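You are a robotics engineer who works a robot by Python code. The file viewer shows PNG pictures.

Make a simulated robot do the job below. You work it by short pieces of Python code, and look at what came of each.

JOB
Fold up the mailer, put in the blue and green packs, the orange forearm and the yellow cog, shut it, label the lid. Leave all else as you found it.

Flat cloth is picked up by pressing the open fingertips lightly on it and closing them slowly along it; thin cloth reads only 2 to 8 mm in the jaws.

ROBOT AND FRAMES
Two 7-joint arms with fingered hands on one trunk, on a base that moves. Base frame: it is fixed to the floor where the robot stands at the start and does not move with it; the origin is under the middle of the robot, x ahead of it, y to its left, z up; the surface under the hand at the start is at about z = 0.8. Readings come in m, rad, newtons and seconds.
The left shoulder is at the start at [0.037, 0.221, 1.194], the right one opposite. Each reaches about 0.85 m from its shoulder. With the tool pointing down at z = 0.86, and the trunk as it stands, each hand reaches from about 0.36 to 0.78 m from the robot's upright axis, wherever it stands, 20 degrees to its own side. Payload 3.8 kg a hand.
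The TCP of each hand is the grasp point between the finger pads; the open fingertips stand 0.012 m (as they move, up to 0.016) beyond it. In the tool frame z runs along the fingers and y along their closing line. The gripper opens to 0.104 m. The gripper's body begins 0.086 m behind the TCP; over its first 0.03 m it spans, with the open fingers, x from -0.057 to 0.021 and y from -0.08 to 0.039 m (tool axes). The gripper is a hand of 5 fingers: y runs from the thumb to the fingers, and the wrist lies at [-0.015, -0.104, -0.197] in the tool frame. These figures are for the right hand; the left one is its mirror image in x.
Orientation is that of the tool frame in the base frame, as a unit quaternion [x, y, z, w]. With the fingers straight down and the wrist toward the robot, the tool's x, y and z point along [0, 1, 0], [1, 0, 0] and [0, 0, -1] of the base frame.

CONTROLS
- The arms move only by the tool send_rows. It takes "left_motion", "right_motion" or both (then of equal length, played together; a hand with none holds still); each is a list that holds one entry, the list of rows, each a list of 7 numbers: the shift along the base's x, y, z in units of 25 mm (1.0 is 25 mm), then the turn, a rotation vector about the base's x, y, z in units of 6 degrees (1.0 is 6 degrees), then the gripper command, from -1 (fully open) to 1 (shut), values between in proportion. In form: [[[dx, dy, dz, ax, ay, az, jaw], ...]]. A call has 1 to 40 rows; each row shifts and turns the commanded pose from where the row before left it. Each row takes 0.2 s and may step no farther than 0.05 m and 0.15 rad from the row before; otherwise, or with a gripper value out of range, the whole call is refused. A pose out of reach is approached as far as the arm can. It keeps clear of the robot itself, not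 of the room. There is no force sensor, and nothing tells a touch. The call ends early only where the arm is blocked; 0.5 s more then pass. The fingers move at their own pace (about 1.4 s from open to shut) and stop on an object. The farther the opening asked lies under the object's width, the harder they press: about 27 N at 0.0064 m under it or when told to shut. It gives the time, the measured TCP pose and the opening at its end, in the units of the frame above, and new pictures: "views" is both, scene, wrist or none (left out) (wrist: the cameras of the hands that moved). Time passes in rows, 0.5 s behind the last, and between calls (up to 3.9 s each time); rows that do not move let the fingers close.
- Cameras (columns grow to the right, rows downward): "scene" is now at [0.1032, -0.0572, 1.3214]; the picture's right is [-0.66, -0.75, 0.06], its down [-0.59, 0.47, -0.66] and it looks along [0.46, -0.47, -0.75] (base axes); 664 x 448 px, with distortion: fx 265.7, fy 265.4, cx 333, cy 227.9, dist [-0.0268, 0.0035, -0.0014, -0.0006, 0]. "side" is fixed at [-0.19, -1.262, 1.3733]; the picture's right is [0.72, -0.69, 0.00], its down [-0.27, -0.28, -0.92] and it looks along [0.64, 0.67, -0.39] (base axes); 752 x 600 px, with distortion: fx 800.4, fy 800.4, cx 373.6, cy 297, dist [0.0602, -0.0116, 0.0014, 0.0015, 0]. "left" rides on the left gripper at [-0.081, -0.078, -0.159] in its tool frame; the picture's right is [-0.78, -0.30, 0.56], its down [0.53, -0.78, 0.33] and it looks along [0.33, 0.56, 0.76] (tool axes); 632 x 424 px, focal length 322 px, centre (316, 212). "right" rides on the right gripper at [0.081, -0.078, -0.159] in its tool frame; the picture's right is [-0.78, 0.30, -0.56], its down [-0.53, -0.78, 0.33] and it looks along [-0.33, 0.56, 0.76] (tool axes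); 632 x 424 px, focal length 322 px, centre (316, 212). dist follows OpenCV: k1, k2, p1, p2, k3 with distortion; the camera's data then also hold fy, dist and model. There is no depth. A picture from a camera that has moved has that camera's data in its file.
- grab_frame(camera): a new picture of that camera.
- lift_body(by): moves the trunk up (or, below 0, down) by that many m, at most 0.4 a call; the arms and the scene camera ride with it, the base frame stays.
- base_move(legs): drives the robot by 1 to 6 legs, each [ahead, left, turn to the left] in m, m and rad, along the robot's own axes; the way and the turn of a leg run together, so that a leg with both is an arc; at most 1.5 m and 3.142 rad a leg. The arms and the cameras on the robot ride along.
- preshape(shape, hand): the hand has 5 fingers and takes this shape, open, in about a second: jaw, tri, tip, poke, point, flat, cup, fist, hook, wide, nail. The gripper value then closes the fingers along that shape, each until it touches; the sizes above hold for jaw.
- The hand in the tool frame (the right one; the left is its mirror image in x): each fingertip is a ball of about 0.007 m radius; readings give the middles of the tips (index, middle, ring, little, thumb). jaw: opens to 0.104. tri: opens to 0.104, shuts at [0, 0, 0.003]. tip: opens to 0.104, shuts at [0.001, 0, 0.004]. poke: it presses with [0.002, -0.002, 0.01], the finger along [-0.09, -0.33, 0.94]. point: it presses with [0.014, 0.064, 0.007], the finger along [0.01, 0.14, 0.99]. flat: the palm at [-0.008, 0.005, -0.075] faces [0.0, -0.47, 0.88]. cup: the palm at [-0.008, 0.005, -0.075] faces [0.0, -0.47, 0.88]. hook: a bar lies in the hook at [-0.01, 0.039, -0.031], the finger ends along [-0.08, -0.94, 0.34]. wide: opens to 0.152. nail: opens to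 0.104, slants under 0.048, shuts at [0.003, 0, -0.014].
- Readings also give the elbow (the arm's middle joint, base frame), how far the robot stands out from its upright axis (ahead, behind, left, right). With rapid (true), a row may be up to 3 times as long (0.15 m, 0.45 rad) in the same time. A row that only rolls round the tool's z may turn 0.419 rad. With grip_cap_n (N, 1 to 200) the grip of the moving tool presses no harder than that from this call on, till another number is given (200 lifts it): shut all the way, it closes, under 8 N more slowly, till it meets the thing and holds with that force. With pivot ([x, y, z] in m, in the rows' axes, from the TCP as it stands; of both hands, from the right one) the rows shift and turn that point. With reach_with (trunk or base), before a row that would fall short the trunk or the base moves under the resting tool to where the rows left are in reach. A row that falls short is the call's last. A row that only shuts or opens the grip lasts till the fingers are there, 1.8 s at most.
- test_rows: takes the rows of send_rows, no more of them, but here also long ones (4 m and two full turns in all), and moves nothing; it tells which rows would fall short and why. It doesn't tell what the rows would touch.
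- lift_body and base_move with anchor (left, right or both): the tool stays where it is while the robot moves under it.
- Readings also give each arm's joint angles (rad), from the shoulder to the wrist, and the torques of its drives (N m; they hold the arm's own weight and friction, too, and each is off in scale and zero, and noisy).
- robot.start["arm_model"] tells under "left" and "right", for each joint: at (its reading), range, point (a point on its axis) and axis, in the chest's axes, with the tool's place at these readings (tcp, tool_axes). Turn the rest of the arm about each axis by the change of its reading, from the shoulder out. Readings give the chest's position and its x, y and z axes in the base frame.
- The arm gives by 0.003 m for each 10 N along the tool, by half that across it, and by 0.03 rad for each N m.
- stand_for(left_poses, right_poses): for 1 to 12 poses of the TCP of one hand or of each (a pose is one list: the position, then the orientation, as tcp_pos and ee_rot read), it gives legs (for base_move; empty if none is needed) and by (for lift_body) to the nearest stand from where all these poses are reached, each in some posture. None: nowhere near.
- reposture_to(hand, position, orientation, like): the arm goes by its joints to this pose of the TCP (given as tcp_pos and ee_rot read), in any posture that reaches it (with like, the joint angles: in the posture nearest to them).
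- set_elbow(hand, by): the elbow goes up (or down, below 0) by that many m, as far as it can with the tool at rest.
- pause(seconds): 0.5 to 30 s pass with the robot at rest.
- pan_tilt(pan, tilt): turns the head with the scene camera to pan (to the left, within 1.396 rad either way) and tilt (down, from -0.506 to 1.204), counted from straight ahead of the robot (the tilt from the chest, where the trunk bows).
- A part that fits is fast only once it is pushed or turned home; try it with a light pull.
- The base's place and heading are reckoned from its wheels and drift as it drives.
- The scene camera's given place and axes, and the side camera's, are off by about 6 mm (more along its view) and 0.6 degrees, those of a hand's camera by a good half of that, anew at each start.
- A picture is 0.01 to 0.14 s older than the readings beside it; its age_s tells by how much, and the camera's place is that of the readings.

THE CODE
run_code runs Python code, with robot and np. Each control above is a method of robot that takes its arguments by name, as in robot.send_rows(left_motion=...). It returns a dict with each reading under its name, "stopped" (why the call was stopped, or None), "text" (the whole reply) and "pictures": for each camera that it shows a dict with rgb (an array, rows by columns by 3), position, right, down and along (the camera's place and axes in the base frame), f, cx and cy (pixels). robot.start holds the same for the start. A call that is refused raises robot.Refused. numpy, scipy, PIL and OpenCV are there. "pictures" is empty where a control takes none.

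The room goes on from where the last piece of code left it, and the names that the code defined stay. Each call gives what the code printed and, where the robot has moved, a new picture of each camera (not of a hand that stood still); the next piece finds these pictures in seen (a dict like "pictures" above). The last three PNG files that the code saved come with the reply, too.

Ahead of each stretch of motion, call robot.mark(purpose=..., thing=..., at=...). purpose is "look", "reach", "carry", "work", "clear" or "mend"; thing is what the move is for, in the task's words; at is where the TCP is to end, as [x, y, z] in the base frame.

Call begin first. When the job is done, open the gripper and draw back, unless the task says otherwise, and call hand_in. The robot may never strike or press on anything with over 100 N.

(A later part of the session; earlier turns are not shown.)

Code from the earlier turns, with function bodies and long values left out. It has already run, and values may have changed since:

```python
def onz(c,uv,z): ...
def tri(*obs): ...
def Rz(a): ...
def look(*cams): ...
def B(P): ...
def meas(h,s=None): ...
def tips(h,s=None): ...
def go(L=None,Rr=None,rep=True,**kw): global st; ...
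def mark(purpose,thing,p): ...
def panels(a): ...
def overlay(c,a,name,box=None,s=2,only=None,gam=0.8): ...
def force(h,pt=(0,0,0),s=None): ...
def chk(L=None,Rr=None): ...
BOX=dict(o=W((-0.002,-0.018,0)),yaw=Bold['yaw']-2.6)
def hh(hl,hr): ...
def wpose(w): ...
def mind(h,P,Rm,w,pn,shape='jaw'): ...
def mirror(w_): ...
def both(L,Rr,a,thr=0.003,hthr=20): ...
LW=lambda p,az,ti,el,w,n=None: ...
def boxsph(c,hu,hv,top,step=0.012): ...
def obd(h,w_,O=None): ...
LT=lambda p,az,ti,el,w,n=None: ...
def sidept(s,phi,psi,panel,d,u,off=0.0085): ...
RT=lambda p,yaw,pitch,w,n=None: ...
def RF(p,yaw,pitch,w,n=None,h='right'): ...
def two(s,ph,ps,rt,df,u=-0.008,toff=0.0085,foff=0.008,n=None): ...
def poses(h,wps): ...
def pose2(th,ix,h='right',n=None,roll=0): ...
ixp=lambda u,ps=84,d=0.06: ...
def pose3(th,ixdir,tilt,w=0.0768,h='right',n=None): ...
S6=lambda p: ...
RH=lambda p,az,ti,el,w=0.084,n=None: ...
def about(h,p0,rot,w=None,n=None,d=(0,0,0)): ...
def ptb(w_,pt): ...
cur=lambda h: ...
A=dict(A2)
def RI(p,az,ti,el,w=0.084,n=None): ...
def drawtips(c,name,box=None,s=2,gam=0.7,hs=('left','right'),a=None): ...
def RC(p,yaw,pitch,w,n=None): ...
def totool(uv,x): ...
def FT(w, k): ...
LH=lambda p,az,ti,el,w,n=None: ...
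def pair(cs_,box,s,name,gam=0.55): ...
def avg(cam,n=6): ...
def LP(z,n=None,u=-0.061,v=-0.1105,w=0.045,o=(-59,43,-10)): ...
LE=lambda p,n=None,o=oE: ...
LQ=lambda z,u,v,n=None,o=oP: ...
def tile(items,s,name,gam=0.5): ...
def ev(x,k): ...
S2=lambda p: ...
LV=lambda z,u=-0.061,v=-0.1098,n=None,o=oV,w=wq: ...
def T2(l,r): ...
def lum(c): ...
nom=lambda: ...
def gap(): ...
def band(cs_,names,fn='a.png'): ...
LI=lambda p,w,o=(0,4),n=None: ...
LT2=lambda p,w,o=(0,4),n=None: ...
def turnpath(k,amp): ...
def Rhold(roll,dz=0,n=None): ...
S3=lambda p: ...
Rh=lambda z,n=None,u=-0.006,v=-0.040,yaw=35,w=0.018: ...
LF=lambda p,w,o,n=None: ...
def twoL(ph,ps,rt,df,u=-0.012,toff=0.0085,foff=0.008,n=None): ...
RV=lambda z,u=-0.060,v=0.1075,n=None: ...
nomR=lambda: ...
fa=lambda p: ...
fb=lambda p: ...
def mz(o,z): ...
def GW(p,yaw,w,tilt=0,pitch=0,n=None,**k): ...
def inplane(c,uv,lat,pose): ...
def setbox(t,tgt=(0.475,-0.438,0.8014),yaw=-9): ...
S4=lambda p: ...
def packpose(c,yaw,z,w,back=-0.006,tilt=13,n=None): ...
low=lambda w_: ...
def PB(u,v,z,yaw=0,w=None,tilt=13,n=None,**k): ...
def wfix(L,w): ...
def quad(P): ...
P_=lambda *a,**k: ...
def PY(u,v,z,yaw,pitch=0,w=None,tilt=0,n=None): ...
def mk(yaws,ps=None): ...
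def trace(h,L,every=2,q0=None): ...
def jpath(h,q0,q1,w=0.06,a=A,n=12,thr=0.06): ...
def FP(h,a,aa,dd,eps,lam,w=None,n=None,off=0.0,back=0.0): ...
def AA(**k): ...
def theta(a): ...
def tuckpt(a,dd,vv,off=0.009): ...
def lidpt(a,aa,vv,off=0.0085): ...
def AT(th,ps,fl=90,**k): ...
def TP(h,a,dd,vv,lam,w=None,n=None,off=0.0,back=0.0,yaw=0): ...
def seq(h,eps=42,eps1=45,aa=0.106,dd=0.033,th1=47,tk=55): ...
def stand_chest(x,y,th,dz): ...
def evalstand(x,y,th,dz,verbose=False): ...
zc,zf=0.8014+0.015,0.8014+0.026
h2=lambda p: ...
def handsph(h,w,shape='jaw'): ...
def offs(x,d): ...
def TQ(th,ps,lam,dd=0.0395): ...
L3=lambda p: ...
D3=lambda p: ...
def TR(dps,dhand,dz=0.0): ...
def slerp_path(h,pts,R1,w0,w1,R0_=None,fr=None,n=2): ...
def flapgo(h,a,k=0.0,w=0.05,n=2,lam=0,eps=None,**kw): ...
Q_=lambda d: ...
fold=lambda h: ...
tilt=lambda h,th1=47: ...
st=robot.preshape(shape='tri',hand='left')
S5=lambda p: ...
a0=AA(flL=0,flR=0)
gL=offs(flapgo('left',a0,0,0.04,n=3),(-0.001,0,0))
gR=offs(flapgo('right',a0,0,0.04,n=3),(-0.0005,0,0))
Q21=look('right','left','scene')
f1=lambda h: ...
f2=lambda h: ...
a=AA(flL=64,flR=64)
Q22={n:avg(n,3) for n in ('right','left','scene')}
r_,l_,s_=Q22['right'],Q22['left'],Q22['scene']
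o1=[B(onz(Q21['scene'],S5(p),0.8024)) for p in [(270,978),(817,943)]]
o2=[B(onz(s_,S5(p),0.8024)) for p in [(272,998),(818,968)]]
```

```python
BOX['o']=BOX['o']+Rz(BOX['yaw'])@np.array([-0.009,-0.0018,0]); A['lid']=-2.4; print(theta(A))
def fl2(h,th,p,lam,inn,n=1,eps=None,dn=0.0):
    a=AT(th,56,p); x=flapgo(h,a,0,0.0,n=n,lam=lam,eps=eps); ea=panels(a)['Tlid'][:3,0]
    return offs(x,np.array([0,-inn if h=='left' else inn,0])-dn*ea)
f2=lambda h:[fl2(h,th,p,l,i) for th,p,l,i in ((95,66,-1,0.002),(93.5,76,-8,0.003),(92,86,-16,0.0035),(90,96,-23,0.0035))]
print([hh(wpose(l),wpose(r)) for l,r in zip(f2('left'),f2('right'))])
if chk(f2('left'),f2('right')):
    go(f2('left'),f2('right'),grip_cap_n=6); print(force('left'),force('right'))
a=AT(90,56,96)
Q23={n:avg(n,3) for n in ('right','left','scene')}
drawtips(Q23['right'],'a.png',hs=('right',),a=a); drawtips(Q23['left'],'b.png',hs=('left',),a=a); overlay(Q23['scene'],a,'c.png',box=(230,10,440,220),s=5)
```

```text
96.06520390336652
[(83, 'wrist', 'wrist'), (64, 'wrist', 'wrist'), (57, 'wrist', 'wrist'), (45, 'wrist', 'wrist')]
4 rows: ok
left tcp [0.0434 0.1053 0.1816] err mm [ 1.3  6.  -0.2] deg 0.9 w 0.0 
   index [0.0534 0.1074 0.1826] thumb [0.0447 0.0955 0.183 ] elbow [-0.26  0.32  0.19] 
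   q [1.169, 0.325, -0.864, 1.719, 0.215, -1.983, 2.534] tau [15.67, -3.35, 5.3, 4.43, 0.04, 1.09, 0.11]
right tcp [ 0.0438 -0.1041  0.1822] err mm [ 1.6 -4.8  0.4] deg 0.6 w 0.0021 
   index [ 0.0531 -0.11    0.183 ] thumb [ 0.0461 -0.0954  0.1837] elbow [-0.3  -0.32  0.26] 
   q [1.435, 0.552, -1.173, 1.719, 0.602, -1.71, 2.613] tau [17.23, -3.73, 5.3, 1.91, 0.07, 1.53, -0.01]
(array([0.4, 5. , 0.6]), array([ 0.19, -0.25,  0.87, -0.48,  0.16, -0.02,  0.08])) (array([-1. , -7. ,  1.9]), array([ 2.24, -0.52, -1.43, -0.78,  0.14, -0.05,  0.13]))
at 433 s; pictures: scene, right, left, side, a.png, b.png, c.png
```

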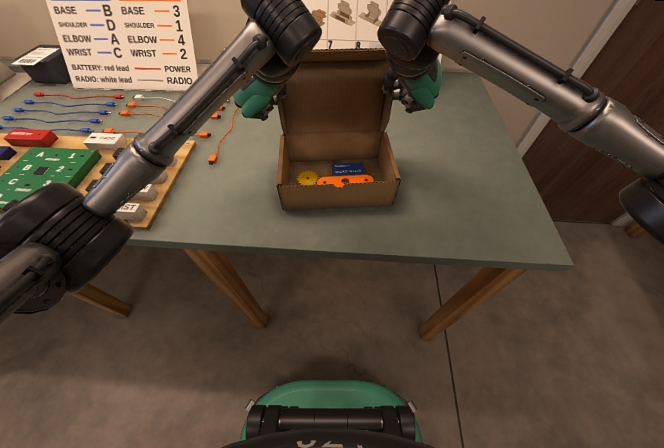

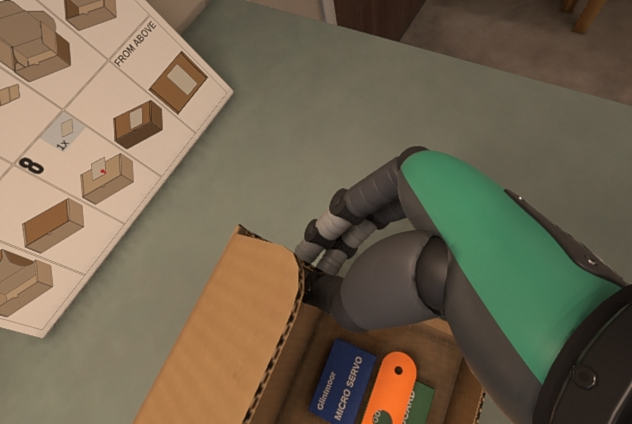

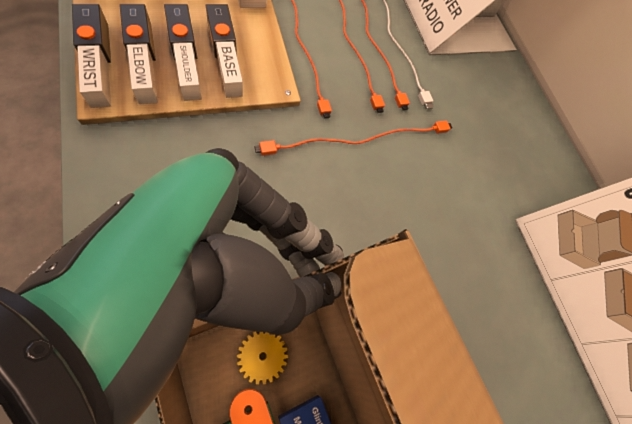

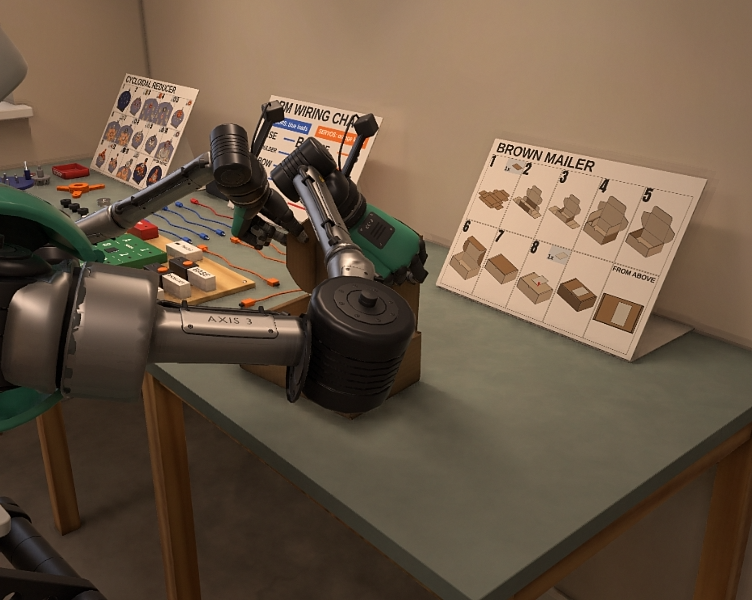

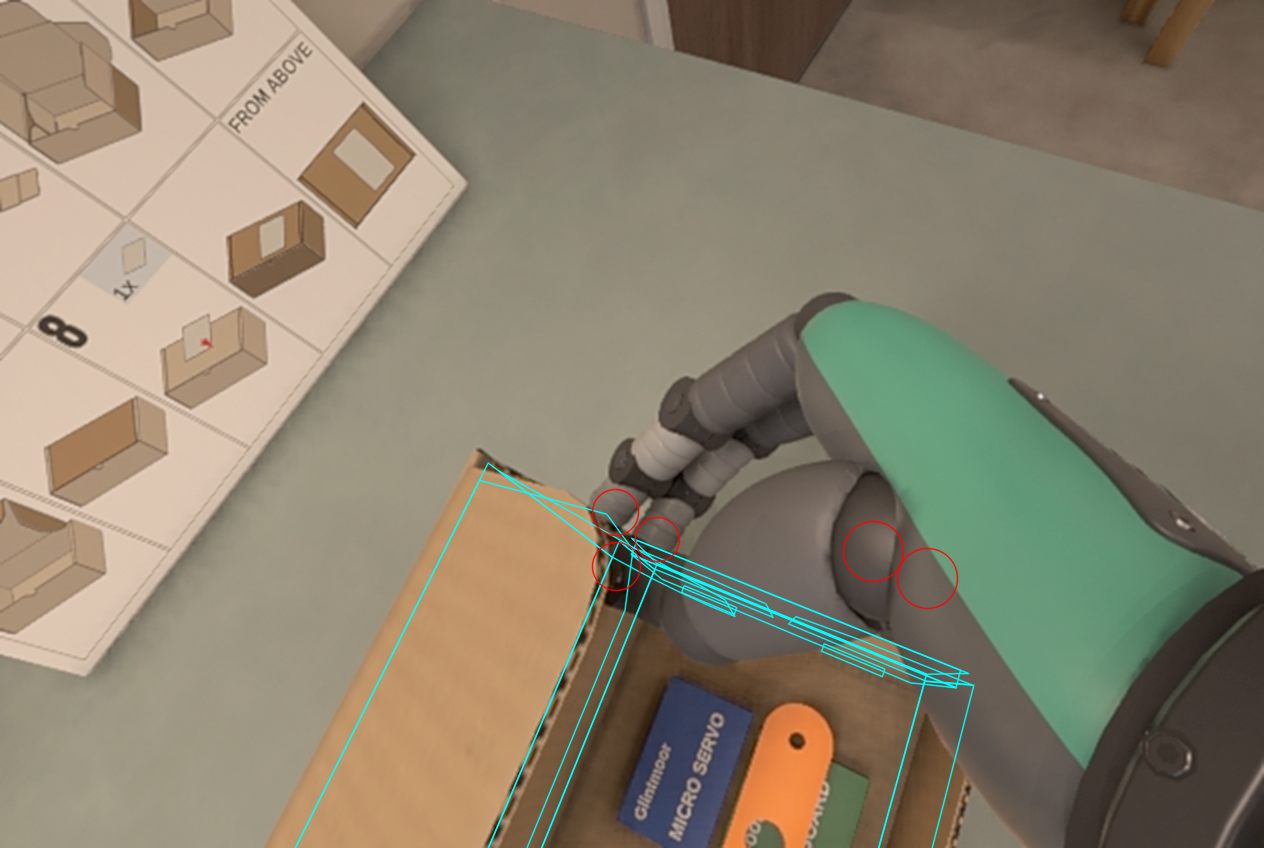

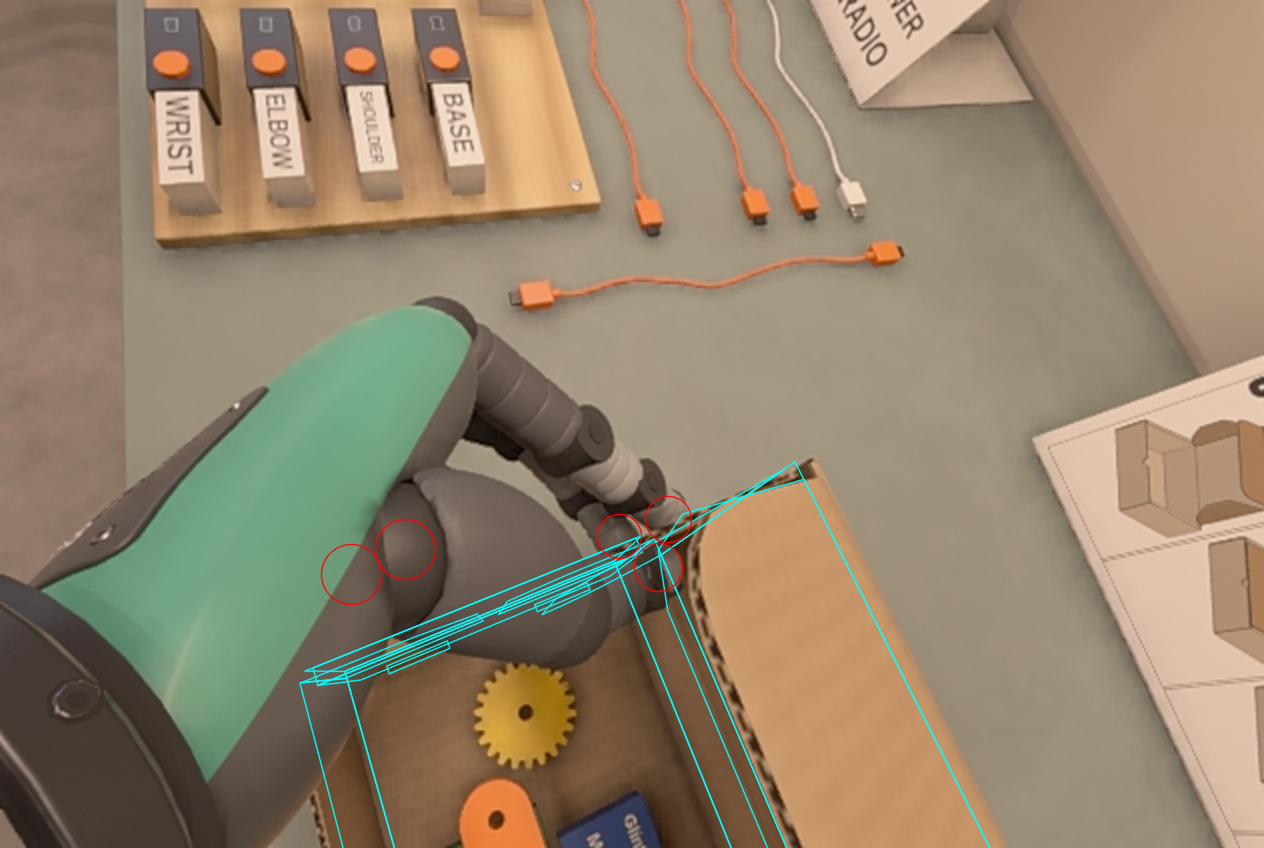

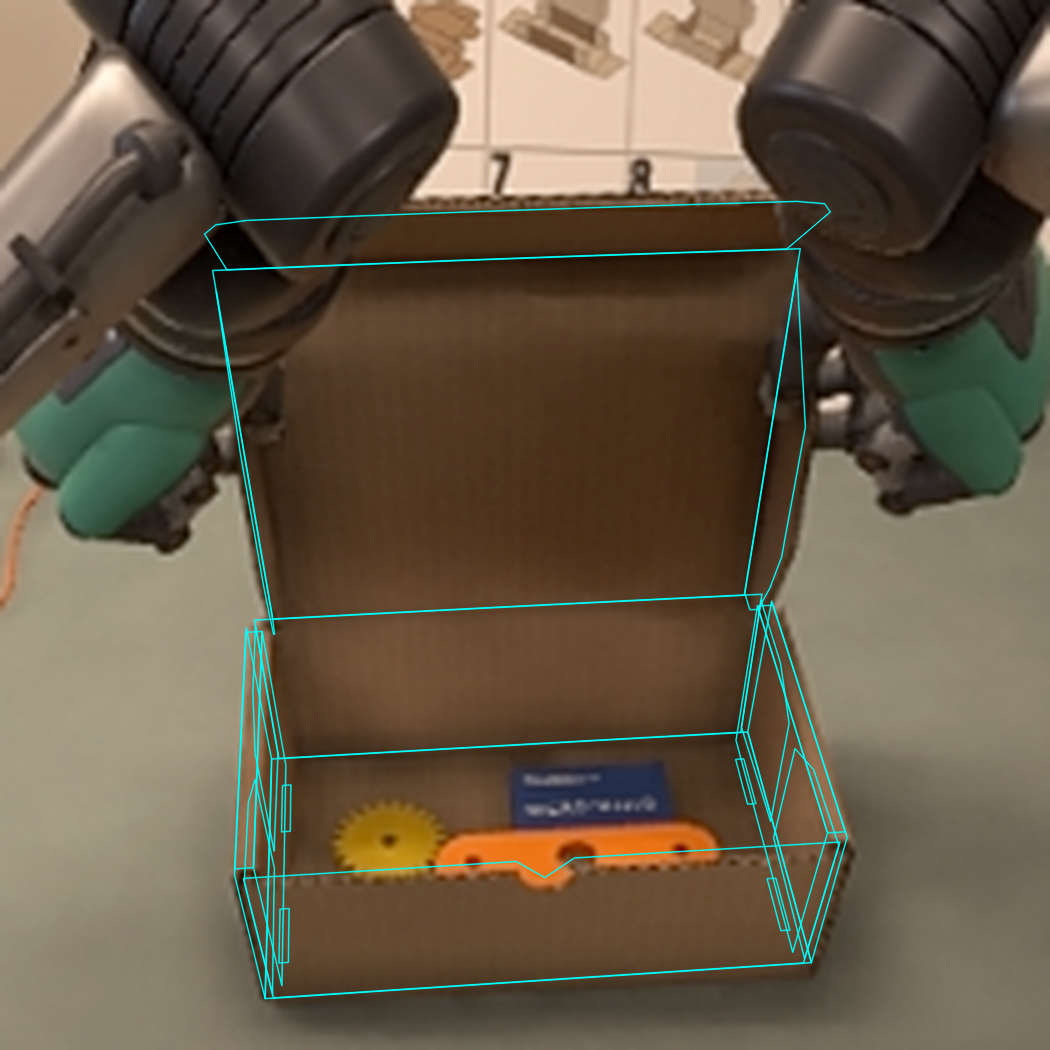

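```python
BOX['o']=BOX['o']+Rz(BOX['yaw'])@np.array([-0.002,0,0]); BOX['yaw']-=0.5
PD=0.0365
t1=lambda h,ths,eps=None:[fl2(h,th,96,-23,0.0042,dn=0.0025,eps=eps) for th in ths]
T1=(85,80,75,70,65,60); T2=(55,50,46)
if chk(t1('left',T1+T2),t1('right',T1+T2)):
    mark('work','lid',t1('right',T2)[-1])
    go(t1('left',T1),t1('right',T1)); print(force('left'),force('right'))
a=AT(60,56,94)
Q24={n:avg(n,3) for n in ('right','left','scene','side')}
drawtips(Q24['right'],'a.png',hs=('right',),a=a); drawtips(Q24['left'],'b.png',hs=('left',),a=a); overlay(Q24['side'],a,'c.png',box=(200,140,480,440),s=4)
```

```text
9 rows: ok
left tcp [-0.0068  0.1027  0.1471] err mm [-0.8  4.3  0.7] deg 0.9 w 0.0 
   index [0.0026 0.1069 0.153 ] thumb [-0.0064  0.0929  0.149 ] elbow [-0.33  0.36  0.11] 
   q [0.773, 0.445, -0.997, 2.042, -0.457, -1.728, 2.786] tau [10.3, -2.56, 3.43, 5.84, -0.16, 1.79, -0.03]
right tcp [-0.005  -0.1021  0.15  ] err mm [ 1.  -3.6  3.6] deg 0.8 w 0.003 
   index [ 0.0027 -0.108   0.1554] thumb [-0.0037 -0.0934  0.1525] elbow [-0.37 -0.35  0.18] 
   q [1.016, 0.705, -1.197, 2.087, -0.169, -1.555, 2.953] tau [11.19, -2.46, 3.29, 2.41, -0.15, 1.96, -0.1]
(array([-0.4,  7.3,  2.1]), array([-0.54,  0.17,  0.37,  0.23,  0.03,  0.04,  0.04])) (array([-5.1, -8.4,  5.1]), array([ 0.47, -1.05, -0.48, -0.4 ,  0.02, -0.1 ,  0.19]))
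at 435 s; pictures: scene, right, left, side, a.png, b.png, c.png
```

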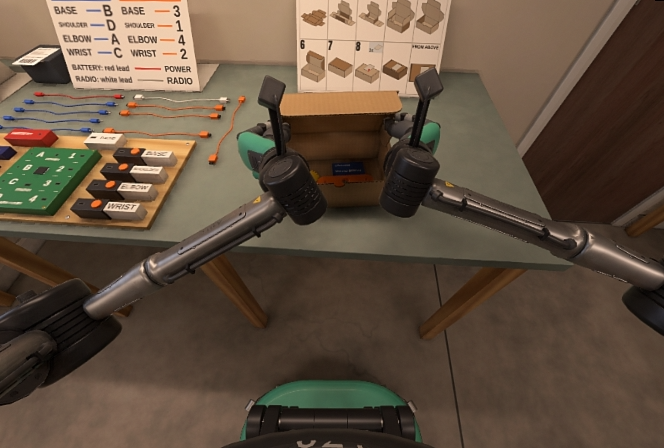

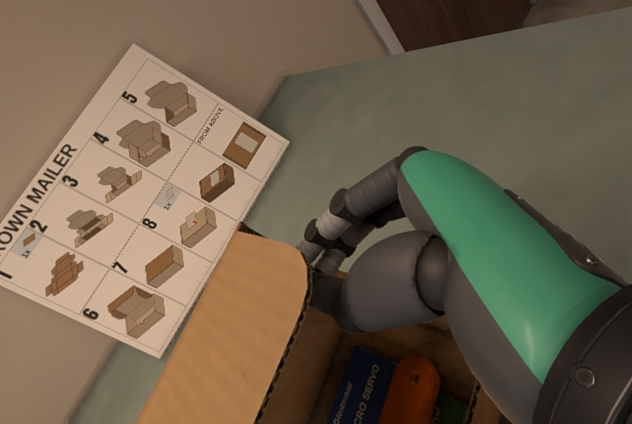

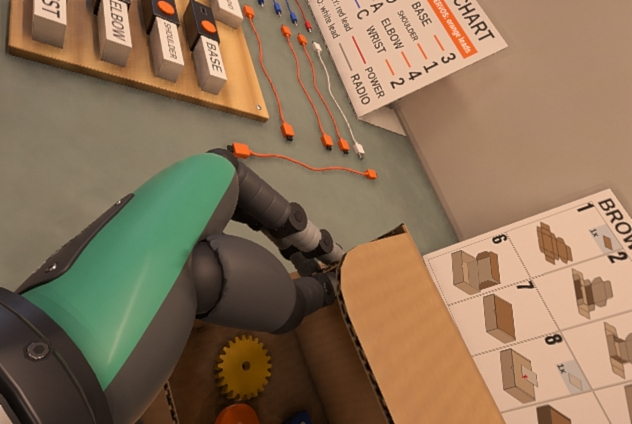

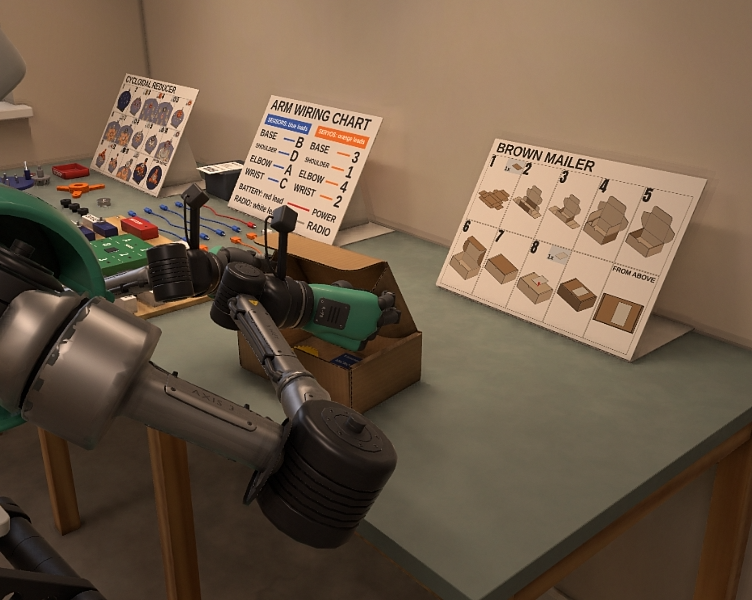

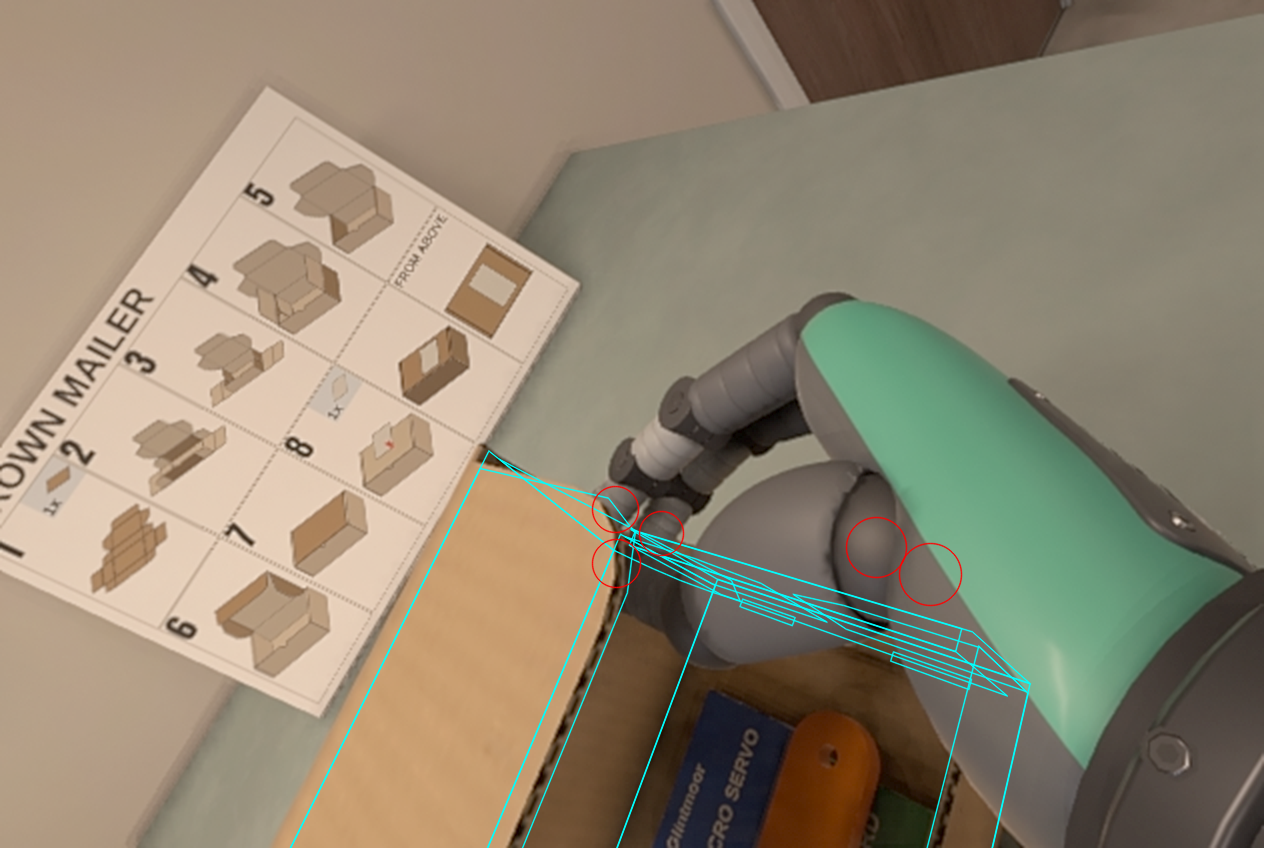

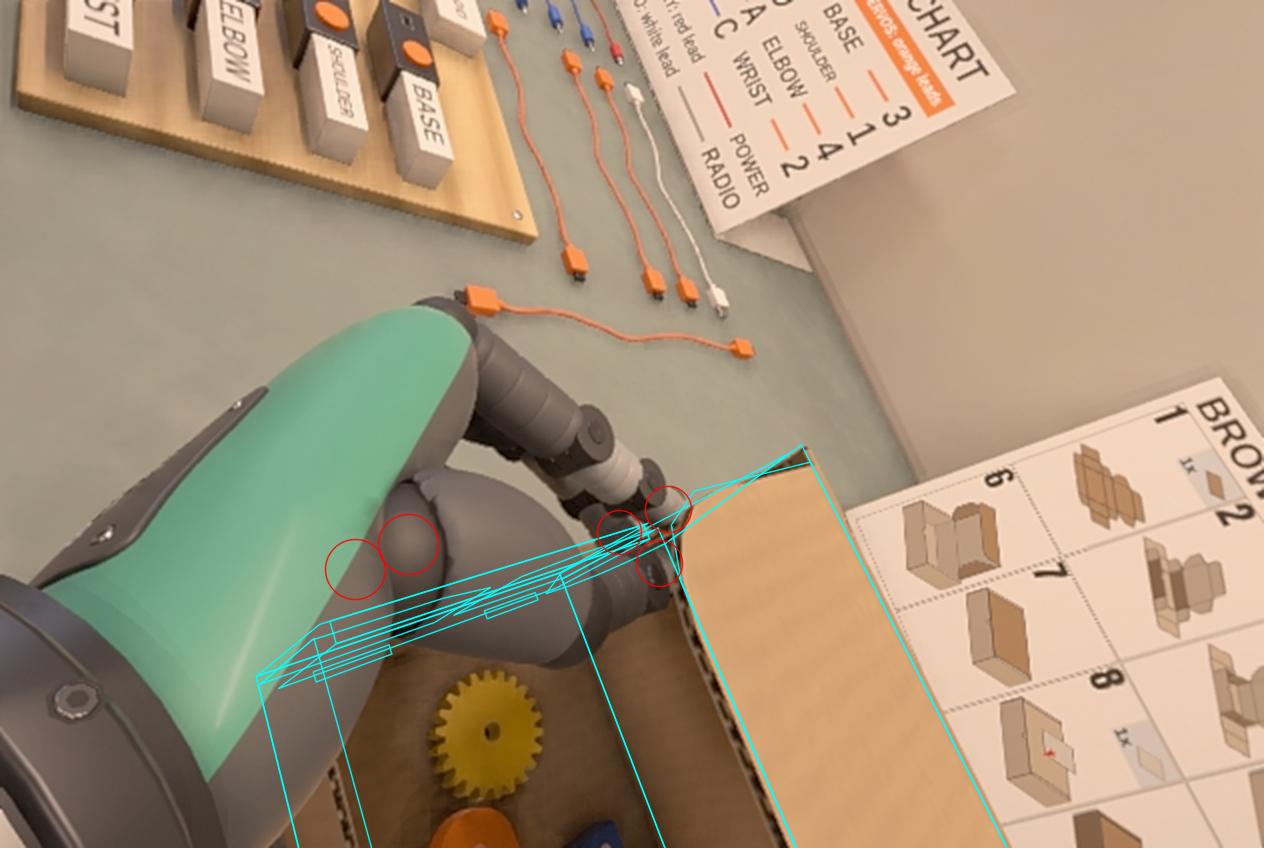

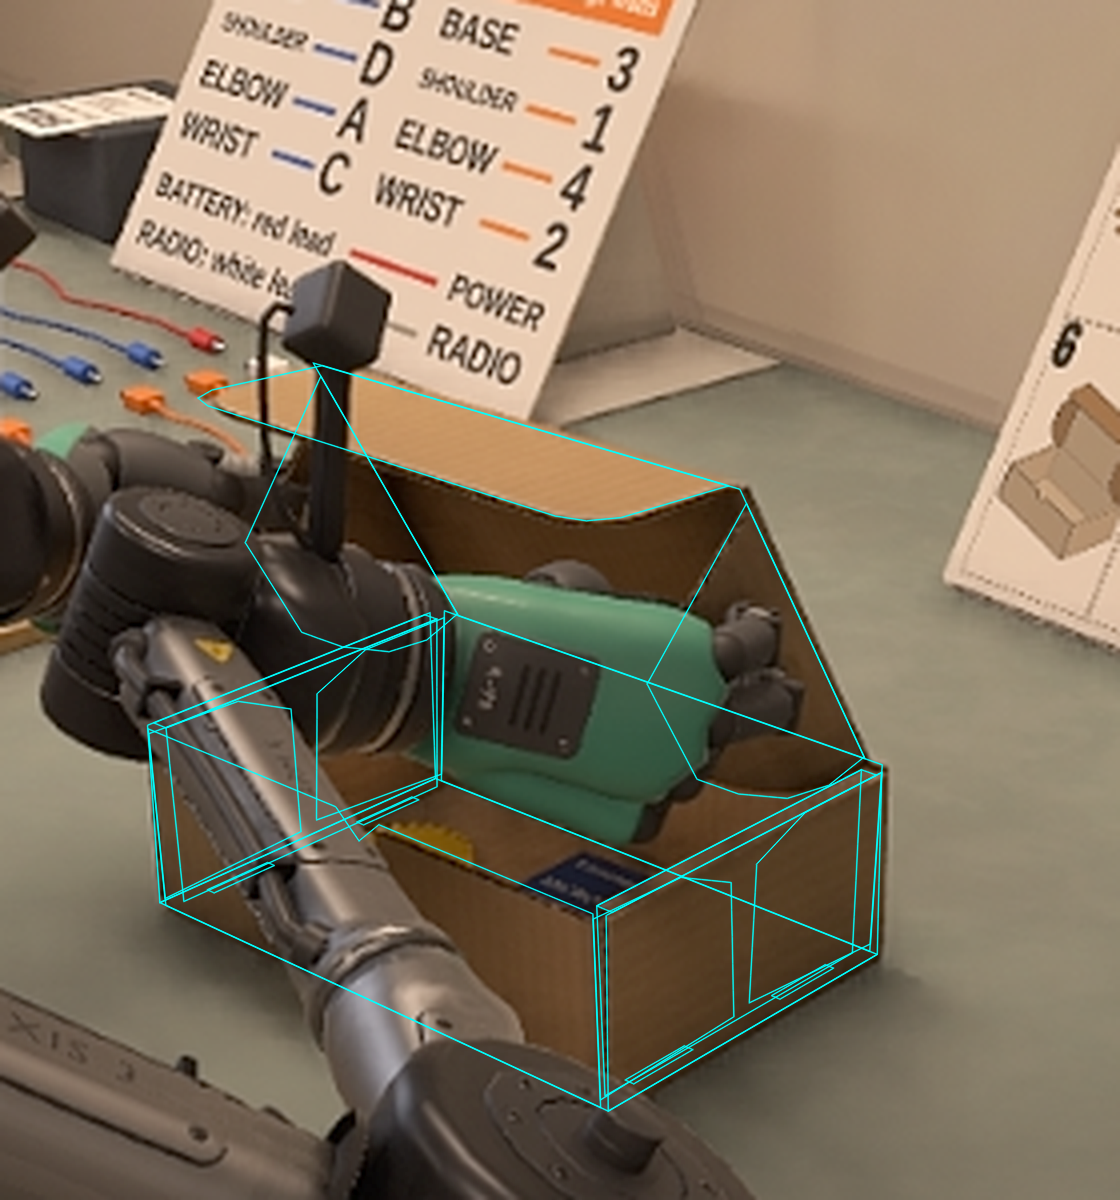

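```python
go(t1('left',T2),t1('right',T2)); print(force('left'),force('right'))
a=AT(46,56,94)
Q25={n:avg(n,4) for n in ('right','left','scene','side')}
pair([Q24['side'],Q25['side']],(350,270,440,370),7,'a.png',gam=0.6); overlay(Q25['side'],a,'b.png',box=(200,140,480,440),s=4); overlay(Q25['scene'],None,'c.png',box=(230,60,440,230),s=5,gam=0.6)
```

```text
left tcp [-0.0216  0.1023  0.1254] err mm [-1.1  3.9  1.6] deg 1.2 w 0.0 
   index [-0.0139  0.1065  0.1334] thumb [-0.0222  0.0912  0.126 ] elbow [-0.38  0.36  0.08] 
   q [0.569, 0.428, -1.004, 1.984, -0.855, -1.546, 2.953] tau [10.03, -2.29, 3.31, 6.98, -1.02, 1.73, 0.13]
right tcp [-0.0193 -0.1022  0.1262] err mm [ 1.2 -3.7  2.4] deg 0.7 w 0.0026 
   index [-0.0126 -0.1088  0.1334] thumb [-0.0195 -0.0928  0.1268] elbow [-0.43 -0.34  0.11] 
   q [0.625, 0.63, -1.012, 2.044, -0.691, -1.353, 3.018] tau [8.7, -1.05, 1.78, 3.13, -0.41, 1.85, -0.13]
(array([-0.1,  6.3, -0.5]), array([-0.26,  0.08,  0.23,  0.2 ,  0.07,  0.03,  0.11])) (array([-4. , -7.5,  4. ]), array([-0.49, -1.13, -0.05, -0.62, -0.08, -0.02,  0.16]))
at 436 s; pictures: scene, right, left, side, a.png, b.png, c.png
```

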